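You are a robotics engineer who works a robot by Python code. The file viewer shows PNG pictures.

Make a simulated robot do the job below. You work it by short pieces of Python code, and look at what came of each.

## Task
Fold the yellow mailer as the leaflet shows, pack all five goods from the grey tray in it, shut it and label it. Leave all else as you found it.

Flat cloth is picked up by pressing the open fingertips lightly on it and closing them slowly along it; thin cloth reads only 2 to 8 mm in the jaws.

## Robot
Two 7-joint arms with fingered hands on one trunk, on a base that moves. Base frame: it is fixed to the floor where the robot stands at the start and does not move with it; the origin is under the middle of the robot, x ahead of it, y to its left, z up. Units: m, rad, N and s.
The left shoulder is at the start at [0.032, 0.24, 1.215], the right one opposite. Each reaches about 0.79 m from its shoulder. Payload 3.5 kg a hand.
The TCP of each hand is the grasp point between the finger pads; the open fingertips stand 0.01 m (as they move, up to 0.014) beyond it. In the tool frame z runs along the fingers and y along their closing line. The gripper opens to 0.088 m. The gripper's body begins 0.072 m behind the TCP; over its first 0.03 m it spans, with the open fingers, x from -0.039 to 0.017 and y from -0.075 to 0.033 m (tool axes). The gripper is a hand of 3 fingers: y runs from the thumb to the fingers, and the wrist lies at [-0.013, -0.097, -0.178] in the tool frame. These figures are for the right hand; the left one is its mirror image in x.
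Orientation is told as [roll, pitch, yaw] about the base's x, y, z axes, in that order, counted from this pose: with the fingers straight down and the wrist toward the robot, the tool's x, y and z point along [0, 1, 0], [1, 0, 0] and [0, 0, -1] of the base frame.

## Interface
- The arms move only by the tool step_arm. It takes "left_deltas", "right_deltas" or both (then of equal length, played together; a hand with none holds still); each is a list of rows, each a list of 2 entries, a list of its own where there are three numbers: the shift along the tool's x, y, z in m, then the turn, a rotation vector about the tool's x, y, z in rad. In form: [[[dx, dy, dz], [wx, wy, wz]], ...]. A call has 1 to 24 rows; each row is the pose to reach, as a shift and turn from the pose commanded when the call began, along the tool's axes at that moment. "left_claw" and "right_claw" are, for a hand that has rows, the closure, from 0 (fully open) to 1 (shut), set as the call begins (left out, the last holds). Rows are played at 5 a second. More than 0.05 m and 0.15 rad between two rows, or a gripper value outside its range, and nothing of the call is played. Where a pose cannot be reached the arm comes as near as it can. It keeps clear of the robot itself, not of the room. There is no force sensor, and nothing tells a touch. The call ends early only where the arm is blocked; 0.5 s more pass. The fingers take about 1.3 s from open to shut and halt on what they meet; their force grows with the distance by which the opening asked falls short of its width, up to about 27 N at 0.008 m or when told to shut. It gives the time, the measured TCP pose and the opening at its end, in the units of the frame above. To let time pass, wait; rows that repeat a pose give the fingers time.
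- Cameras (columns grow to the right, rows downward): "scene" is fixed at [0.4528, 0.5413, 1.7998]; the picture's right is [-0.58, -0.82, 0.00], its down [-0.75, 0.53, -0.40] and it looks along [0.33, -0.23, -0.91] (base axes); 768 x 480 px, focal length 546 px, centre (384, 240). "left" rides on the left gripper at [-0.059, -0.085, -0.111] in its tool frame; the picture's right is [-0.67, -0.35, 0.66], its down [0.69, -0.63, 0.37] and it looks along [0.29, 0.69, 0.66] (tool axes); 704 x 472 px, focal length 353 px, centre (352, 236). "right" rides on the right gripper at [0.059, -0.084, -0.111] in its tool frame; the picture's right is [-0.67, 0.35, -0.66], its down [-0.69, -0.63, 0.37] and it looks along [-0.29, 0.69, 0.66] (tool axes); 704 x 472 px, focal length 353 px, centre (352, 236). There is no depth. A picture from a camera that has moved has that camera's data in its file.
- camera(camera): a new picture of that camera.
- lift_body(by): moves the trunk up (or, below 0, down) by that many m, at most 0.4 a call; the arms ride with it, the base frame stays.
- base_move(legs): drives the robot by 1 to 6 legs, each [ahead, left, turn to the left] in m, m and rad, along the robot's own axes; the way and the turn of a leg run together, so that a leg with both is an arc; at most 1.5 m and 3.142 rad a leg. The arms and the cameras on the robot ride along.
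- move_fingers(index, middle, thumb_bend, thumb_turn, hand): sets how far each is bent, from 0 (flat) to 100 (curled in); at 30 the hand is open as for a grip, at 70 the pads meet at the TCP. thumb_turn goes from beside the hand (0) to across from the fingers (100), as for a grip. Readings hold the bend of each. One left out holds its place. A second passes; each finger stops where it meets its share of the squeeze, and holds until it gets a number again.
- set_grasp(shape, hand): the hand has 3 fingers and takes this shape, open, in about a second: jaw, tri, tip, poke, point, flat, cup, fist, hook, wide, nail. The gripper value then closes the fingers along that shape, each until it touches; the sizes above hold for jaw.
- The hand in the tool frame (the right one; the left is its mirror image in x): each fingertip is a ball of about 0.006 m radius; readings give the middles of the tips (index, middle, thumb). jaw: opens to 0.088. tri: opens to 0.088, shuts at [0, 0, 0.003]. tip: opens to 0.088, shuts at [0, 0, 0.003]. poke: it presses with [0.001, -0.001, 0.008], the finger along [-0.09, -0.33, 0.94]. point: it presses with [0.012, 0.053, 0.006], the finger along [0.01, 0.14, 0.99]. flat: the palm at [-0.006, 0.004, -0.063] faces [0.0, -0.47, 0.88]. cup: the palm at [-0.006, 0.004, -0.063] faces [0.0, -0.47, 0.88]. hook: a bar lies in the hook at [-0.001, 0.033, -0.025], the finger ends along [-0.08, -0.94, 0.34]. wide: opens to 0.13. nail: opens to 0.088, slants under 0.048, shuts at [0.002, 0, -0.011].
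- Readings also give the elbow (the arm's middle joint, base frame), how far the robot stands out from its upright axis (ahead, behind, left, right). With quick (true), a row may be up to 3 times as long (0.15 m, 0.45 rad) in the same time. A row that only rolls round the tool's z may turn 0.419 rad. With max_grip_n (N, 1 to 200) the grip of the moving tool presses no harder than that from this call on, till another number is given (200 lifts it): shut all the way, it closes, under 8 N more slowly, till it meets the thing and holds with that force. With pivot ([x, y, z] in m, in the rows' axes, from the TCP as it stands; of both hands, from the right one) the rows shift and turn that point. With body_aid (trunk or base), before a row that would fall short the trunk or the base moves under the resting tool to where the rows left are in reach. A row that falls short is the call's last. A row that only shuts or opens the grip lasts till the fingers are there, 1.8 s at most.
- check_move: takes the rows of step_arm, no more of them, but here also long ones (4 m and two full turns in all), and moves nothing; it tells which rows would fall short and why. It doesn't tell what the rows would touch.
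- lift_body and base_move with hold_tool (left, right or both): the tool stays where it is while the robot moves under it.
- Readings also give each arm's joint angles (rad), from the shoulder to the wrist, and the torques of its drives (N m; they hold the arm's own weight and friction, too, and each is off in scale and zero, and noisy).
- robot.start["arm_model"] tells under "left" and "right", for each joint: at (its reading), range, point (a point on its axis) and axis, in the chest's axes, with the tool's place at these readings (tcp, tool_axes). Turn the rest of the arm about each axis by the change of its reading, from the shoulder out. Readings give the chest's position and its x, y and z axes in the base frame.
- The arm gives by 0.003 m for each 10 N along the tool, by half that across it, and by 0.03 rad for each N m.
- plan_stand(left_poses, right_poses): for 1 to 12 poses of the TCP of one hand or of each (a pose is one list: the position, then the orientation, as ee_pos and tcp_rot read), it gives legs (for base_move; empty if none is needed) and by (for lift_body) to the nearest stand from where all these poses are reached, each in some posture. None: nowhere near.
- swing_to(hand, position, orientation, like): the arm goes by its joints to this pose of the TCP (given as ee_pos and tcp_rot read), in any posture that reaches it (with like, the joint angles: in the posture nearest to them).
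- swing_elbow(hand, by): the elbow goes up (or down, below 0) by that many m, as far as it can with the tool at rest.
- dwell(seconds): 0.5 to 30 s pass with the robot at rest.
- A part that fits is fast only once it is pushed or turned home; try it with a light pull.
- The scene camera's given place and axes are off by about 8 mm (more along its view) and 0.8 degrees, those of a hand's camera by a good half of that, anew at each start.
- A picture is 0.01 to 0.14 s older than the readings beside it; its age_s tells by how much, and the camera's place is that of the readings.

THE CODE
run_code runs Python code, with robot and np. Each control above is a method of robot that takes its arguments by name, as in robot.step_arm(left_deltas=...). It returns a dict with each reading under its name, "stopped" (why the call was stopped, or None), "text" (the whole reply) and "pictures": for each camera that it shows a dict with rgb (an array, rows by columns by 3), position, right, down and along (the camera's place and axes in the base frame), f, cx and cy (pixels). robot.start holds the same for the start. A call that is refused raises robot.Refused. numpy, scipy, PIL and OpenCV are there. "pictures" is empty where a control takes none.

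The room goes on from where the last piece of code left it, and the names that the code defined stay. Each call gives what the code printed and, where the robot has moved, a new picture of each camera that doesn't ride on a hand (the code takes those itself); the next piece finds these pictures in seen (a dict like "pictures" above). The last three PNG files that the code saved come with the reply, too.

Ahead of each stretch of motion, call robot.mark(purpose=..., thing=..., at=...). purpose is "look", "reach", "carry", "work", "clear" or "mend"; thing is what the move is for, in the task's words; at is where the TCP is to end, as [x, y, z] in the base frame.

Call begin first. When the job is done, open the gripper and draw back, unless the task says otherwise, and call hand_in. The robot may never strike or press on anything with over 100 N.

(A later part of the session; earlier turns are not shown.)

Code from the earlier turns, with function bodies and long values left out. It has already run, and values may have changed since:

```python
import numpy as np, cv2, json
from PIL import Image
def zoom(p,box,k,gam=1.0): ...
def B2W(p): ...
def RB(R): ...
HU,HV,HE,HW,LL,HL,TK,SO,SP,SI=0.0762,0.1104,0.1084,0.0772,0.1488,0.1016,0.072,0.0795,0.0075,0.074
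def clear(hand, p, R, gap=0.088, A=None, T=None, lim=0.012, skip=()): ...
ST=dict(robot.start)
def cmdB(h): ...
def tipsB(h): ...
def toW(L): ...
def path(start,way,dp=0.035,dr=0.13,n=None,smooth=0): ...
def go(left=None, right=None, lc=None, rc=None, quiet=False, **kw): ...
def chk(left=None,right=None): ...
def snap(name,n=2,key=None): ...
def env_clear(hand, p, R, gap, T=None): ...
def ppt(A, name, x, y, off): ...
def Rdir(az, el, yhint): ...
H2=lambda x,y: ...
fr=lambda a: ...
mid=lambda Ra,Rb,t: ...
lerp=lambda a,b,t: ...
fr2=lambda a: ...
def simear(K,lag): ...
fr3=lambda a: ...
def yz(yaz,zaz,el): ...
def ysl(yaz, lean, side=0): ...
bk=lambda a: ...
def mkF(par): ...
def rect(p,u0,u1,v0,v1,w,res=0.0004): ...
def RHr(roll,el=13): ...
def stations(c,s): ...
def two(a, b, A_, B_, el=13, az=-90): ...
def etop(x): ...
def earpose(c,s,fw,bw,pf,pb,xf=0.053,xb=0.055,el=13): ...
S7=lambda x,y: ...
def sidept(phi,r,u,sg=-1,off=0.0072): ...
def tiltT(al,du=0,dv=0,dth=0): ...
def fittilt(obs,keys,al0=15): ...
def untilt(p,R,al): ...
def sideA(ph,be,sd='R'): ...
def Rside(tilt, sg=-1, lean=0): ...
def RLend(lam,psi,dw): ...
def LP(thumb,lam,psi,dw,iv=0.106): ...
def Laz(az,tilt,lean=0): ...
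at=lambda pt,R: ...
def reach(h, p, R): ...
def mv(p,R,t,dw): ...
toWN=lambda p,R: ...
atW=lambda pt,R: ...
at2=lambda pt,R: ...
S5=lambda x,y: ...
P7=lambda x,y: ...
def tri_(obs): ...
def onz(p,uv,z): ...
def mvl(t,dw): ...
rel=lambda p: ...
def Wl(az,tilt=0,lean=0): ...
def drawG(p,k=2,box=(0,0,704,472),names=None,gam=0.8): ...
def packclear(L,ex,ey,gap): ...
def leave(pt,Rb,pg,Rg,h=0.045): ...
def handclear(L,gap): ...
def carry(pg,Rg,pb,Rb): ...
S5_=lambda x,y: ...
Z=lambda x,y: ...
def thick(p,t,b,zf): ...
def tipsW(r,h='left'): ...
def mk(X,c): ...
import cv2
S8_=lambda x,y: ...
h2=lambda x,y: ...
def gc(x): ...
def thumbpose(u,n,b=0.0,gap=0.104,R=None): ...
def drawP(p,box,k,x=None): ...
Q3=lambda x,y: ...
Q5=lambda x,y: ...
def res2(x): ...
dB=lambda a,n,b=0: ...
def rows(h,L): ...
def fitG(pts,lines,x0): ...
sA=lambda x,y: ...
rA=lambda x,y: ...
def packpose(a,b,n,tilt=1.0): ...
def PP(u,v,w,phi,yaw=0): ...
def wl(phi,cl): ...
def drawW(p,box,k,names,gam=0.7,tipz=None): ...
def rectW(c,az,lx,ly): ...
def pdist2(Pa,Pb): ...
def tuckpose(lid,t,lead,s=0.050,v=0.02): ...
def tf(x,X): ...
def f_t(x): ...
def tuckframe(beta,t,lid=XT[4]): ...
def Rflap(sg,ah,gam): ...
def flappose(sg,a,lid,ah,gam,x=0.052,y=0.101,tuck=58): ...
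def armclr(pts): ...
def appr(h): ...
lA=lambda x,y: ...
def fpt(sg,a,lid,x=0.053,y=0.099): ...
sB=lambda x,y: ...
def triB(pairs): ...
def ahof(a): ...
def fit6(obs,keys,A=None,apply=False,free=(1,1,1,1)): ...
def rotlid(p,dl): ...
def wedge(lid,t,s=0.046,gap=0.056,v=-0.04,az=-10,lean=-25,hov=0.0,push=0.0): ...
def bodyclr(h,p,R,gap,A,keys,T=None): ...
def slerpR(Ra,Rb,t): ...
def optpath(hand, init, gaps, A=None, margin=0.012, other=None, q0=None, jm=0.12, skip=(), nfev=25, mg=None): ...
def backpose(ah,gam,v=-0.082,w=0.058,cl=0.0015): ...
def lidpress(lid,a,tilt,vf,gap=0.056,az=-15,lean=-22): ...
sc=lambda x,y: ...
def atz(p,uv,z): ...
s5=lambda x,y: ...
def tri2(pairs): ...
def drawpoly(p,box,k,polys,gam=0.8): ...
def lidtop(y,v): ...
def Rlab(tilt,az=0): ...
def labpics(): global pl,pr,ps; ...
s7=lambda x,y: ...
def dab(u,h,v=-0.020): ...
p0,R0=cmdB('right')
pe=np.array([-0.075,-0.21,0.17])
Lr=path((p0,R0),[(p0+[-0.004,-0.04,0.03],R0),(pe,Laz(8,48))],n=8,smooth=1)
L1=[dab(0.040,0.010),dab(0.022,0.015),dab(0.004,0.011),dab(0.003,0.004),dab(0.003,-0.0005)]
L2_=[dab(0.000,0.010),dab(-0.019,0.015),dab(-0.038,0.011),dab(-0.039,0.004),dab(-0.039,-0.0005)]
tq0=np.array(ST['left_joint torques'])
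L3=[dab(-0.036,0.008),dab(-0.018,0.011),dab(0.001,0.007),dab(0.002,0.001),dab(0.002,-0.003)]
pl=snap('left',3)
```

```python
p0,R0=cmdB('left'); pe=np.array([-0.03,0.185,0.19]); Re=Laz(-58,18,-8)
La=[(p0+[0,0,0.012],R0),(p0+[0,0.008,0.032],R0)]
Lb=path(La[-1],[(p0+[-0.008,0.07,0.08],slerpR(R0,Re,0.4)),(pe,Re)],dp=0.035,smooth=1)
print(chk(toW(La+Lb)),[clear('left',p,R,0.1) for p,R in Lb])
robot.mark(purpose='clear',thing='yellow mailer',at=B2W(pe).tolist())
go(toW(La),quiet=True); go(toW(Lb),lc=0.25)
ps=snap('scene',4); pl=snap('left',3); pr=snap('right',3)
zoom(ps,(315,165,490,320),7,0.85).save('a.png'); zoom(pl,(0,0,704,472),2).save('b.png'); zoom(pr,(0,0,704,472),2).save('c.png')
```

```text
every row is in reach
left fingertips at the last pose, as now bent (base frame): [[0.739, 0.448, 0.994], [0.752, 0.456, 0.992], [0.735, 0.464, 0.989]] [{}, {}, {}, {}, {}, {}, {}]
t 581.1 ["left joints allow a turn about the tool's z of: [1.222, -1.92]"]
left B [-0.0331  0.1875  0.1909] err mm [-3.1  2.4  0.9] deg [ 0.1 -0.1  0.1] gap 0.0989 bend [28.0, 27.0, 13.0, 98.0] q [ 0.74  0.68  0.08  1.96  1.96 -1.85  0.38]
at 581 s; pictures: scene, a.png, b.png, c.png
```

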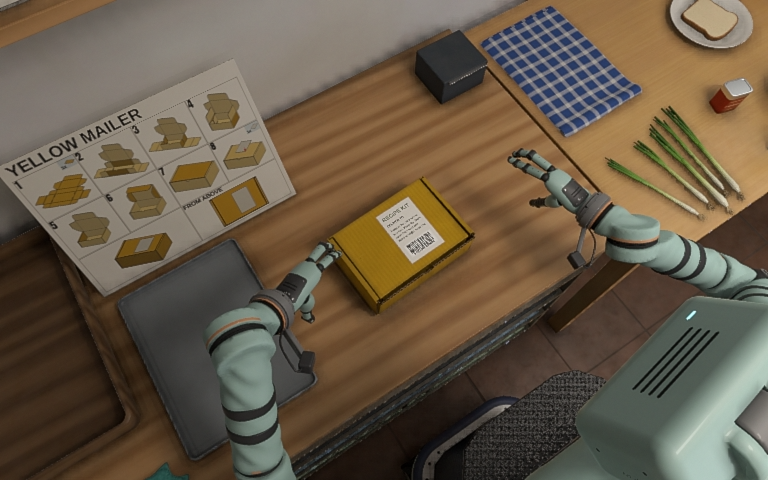

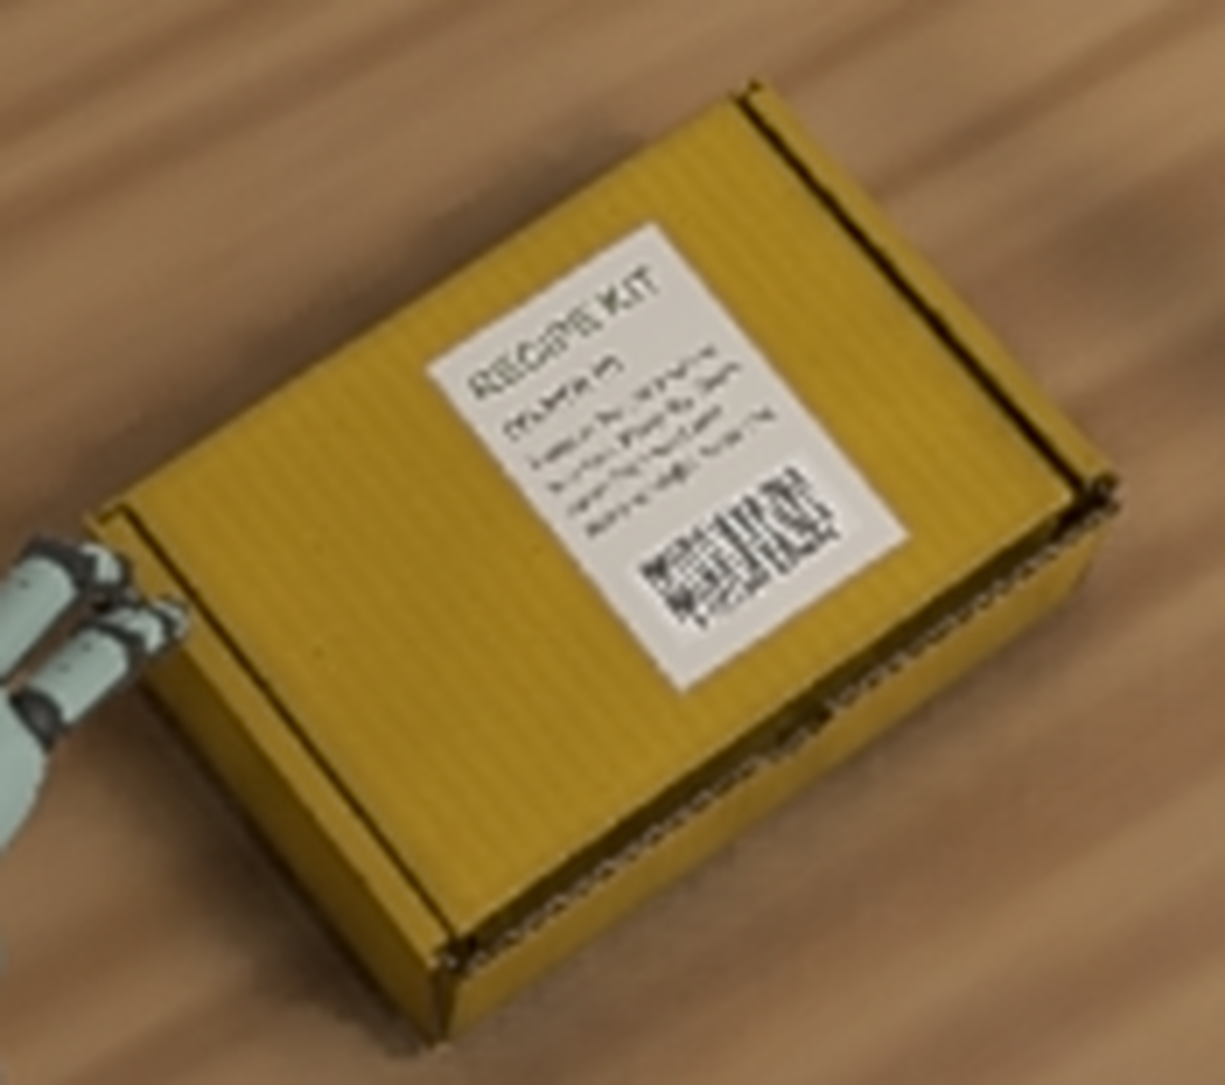

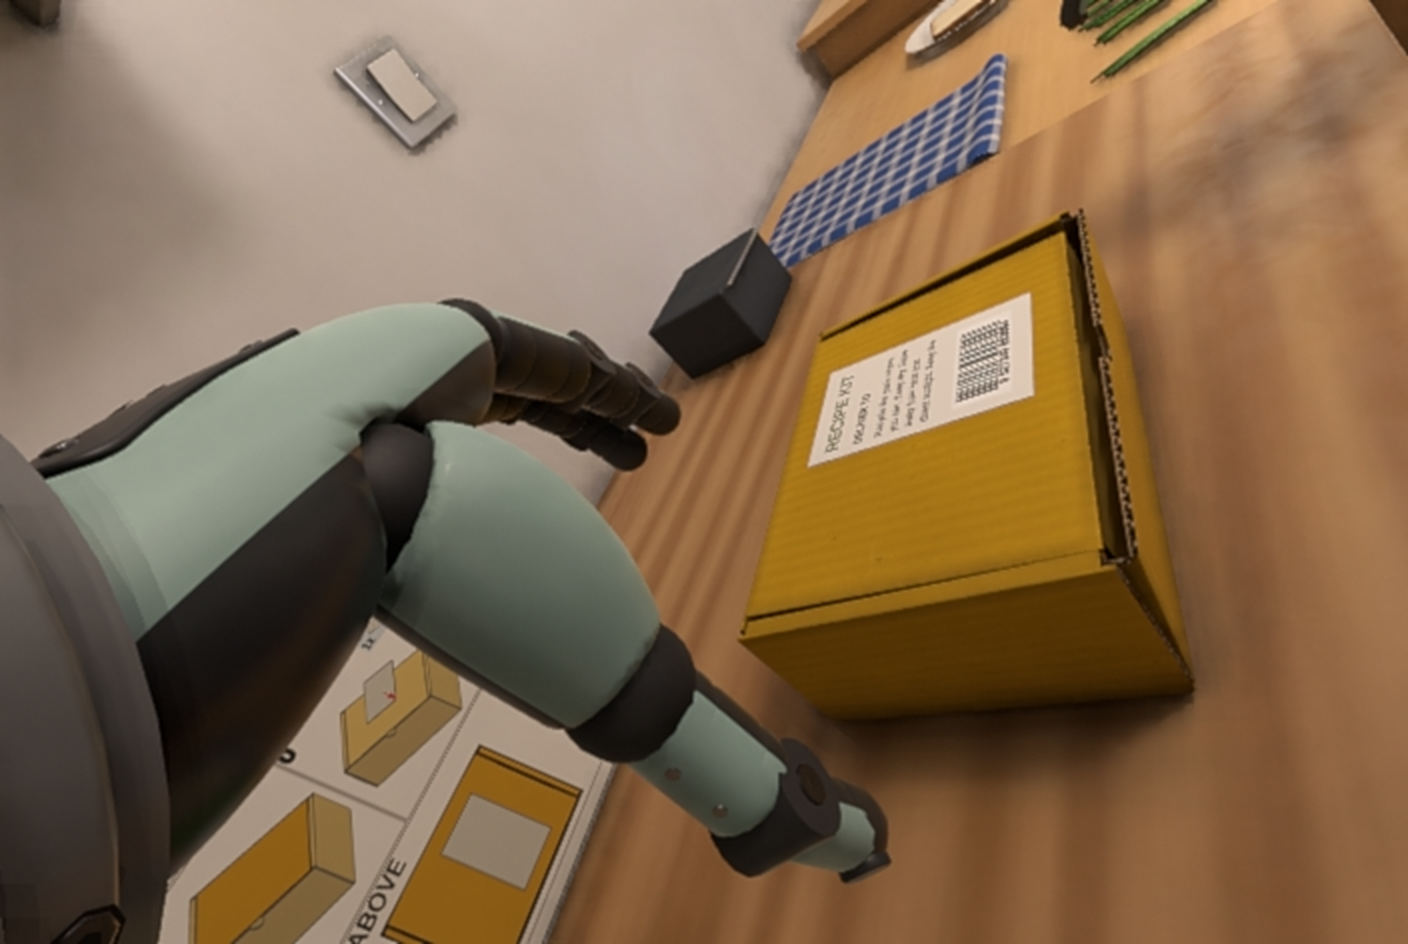

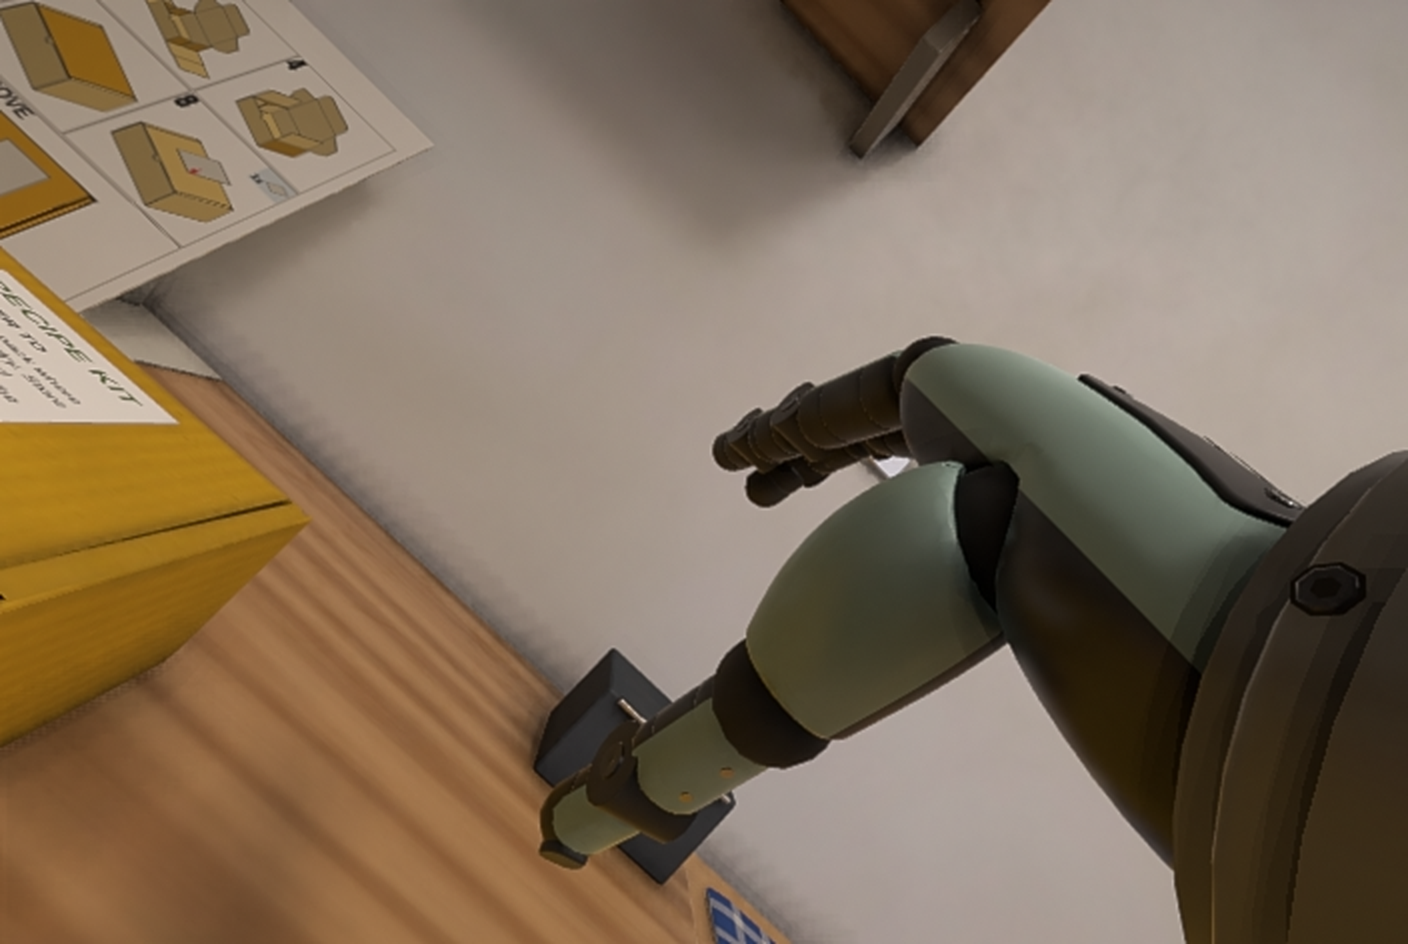

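```python
s7b=lambda x,y:(315+x/7,165+y/7)
Hh=cv2.getPerspectiveTransform(np.float32([[131,507],[733,101],[1072,492],[458,928]]),np.float32([[.0756,.1016],[.0756,-.1016],[-.0756,-.1016],[-.0756,.1016]]))
Lb_=cv2.perspectiveTransform(np.float32([[[425,370],[653,221],[911,537],[683,695]]]),Hh)[0]; print('label on lid',np.round(Lb_,4),Lb_.mean(0)); d=Lb_[0]+Lb_[1]-Lb_[2]-Lb_[3]; print('yaw',np.degrees(np.arctan2(d[1],d[0])))
obs=[(ps,'lid',(LL,HL),s7b(459,926)),(ps,'lid',(LL,-HL),s7b(1070,492)),(ps,'back',(.0772,.1084),s7b(96,524)),(ps,'back',(.0772,-.1084),s7b(752,88)),(ps,'front',(.0772,.1084),s7b(447,966)),(ps,'front',(.0772,-.1084),s7b(1112,503)),(ps,'front',(0,.1084),s7b(440,1040)),
(pl,'lid',(LL,-HL),h2(1062,236)),(pl,'lid',(LL,HL),h2(1100,552)),(pl,'front',(.0772,-.1084),h2(1080,211)),(pl,'front',(.0772,.1084),h2(1131,558)),(pl,'front',(0,.1084),h2(1186,686)),(pl,'back',(.0772,.1084),h2(746,631)),(pl,'base',(.0762,.1104),h2(836,716))]
x=fit6(obs,['lid','front','back'],free=(1,1,1,0))
s0=robot.start['pictures']['scene']['rgb']
Image.fromarray(np.vstack([np.asarray(s0,np.uint8),np.asarray(ps['rgb']).astype(np.uint8)])).resize((1152,1440),Image.LANCZOS).save('a.png')
```

```text
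label on lid [[ 0.0604  0.0149]
 [ 0.059  -0.0615]
 [-0.0597 -0.0593]
 [-0.059   0.0164]] [ 0.0002 -0.0224]
yaw -0.8737886
{'lid': 90.6, 'front': 84.6, 'back': 89.7, 'du': 0.5, 'dv': 2.1, 'dth': -0.4, 'tilt': -0.0} res [-1.2  0.3 -1.   1.1  1.8 -1.7 -0.9  1.6  1.   0.7 -0.6  0.8 -0.1 -1.1  0.2 -0.1 -0.5 -0.3 -0.2  3.2  0.1 -0.   0.  -1.6  0.5  0.2  0.5 -0.4]
at 581 s; pictures: a.png
```

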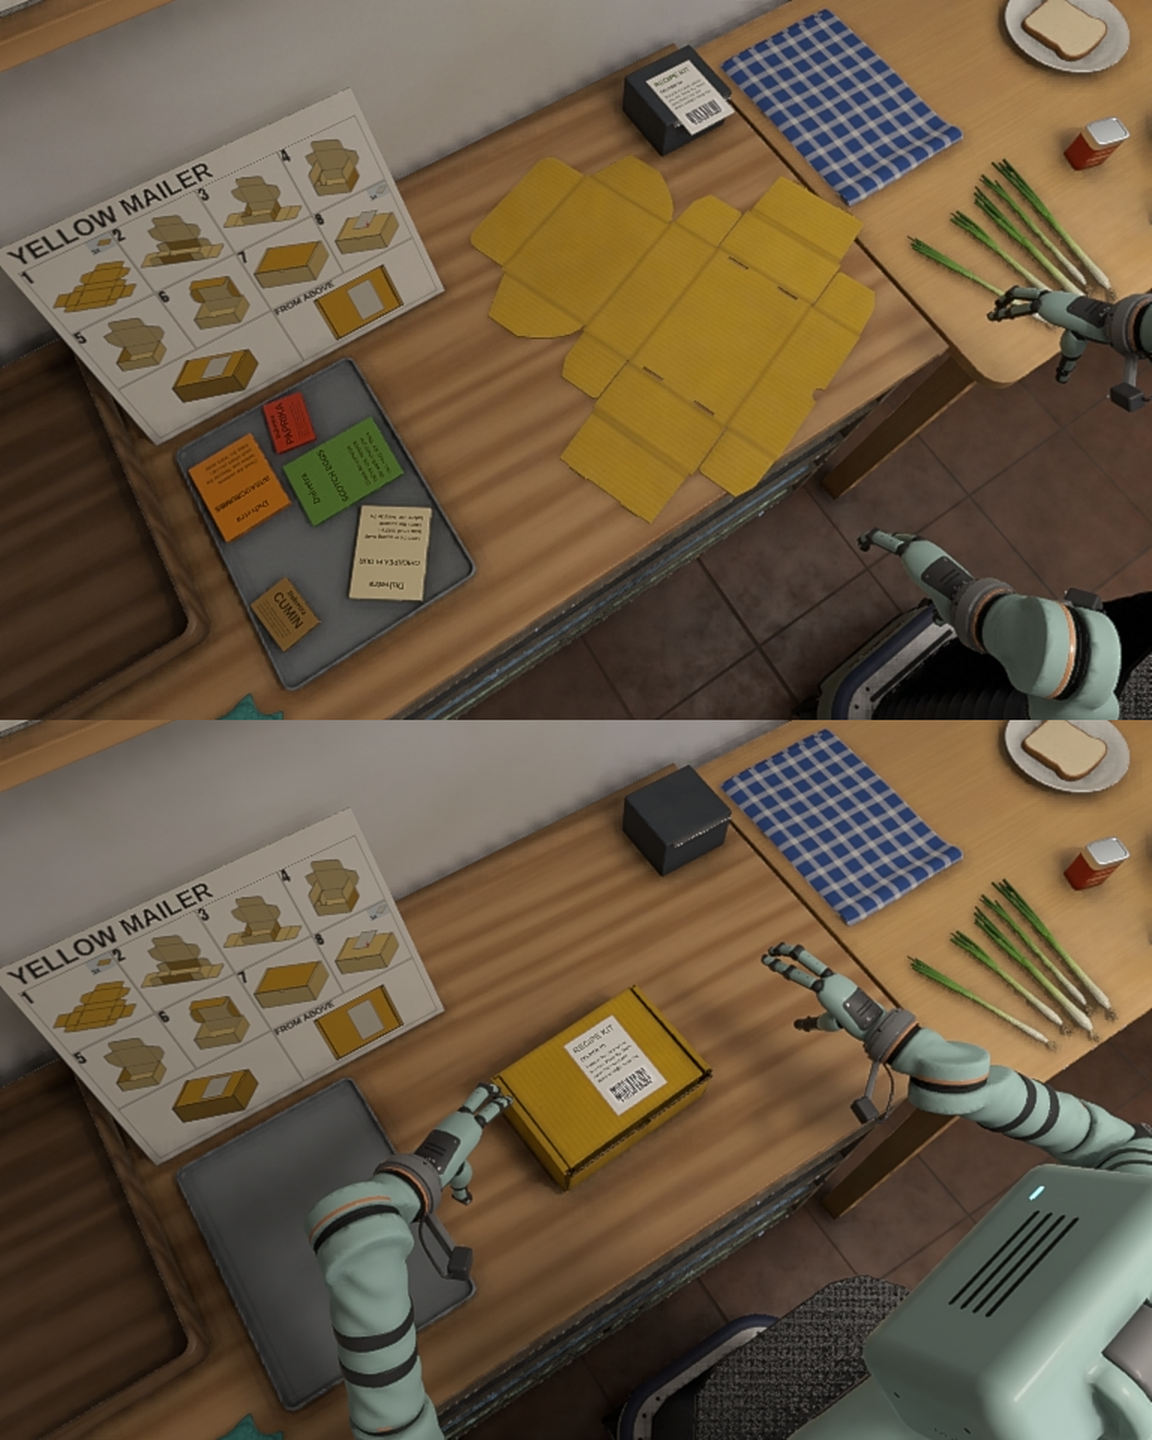

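Request:
hand_in()

```text
Handed in.
```

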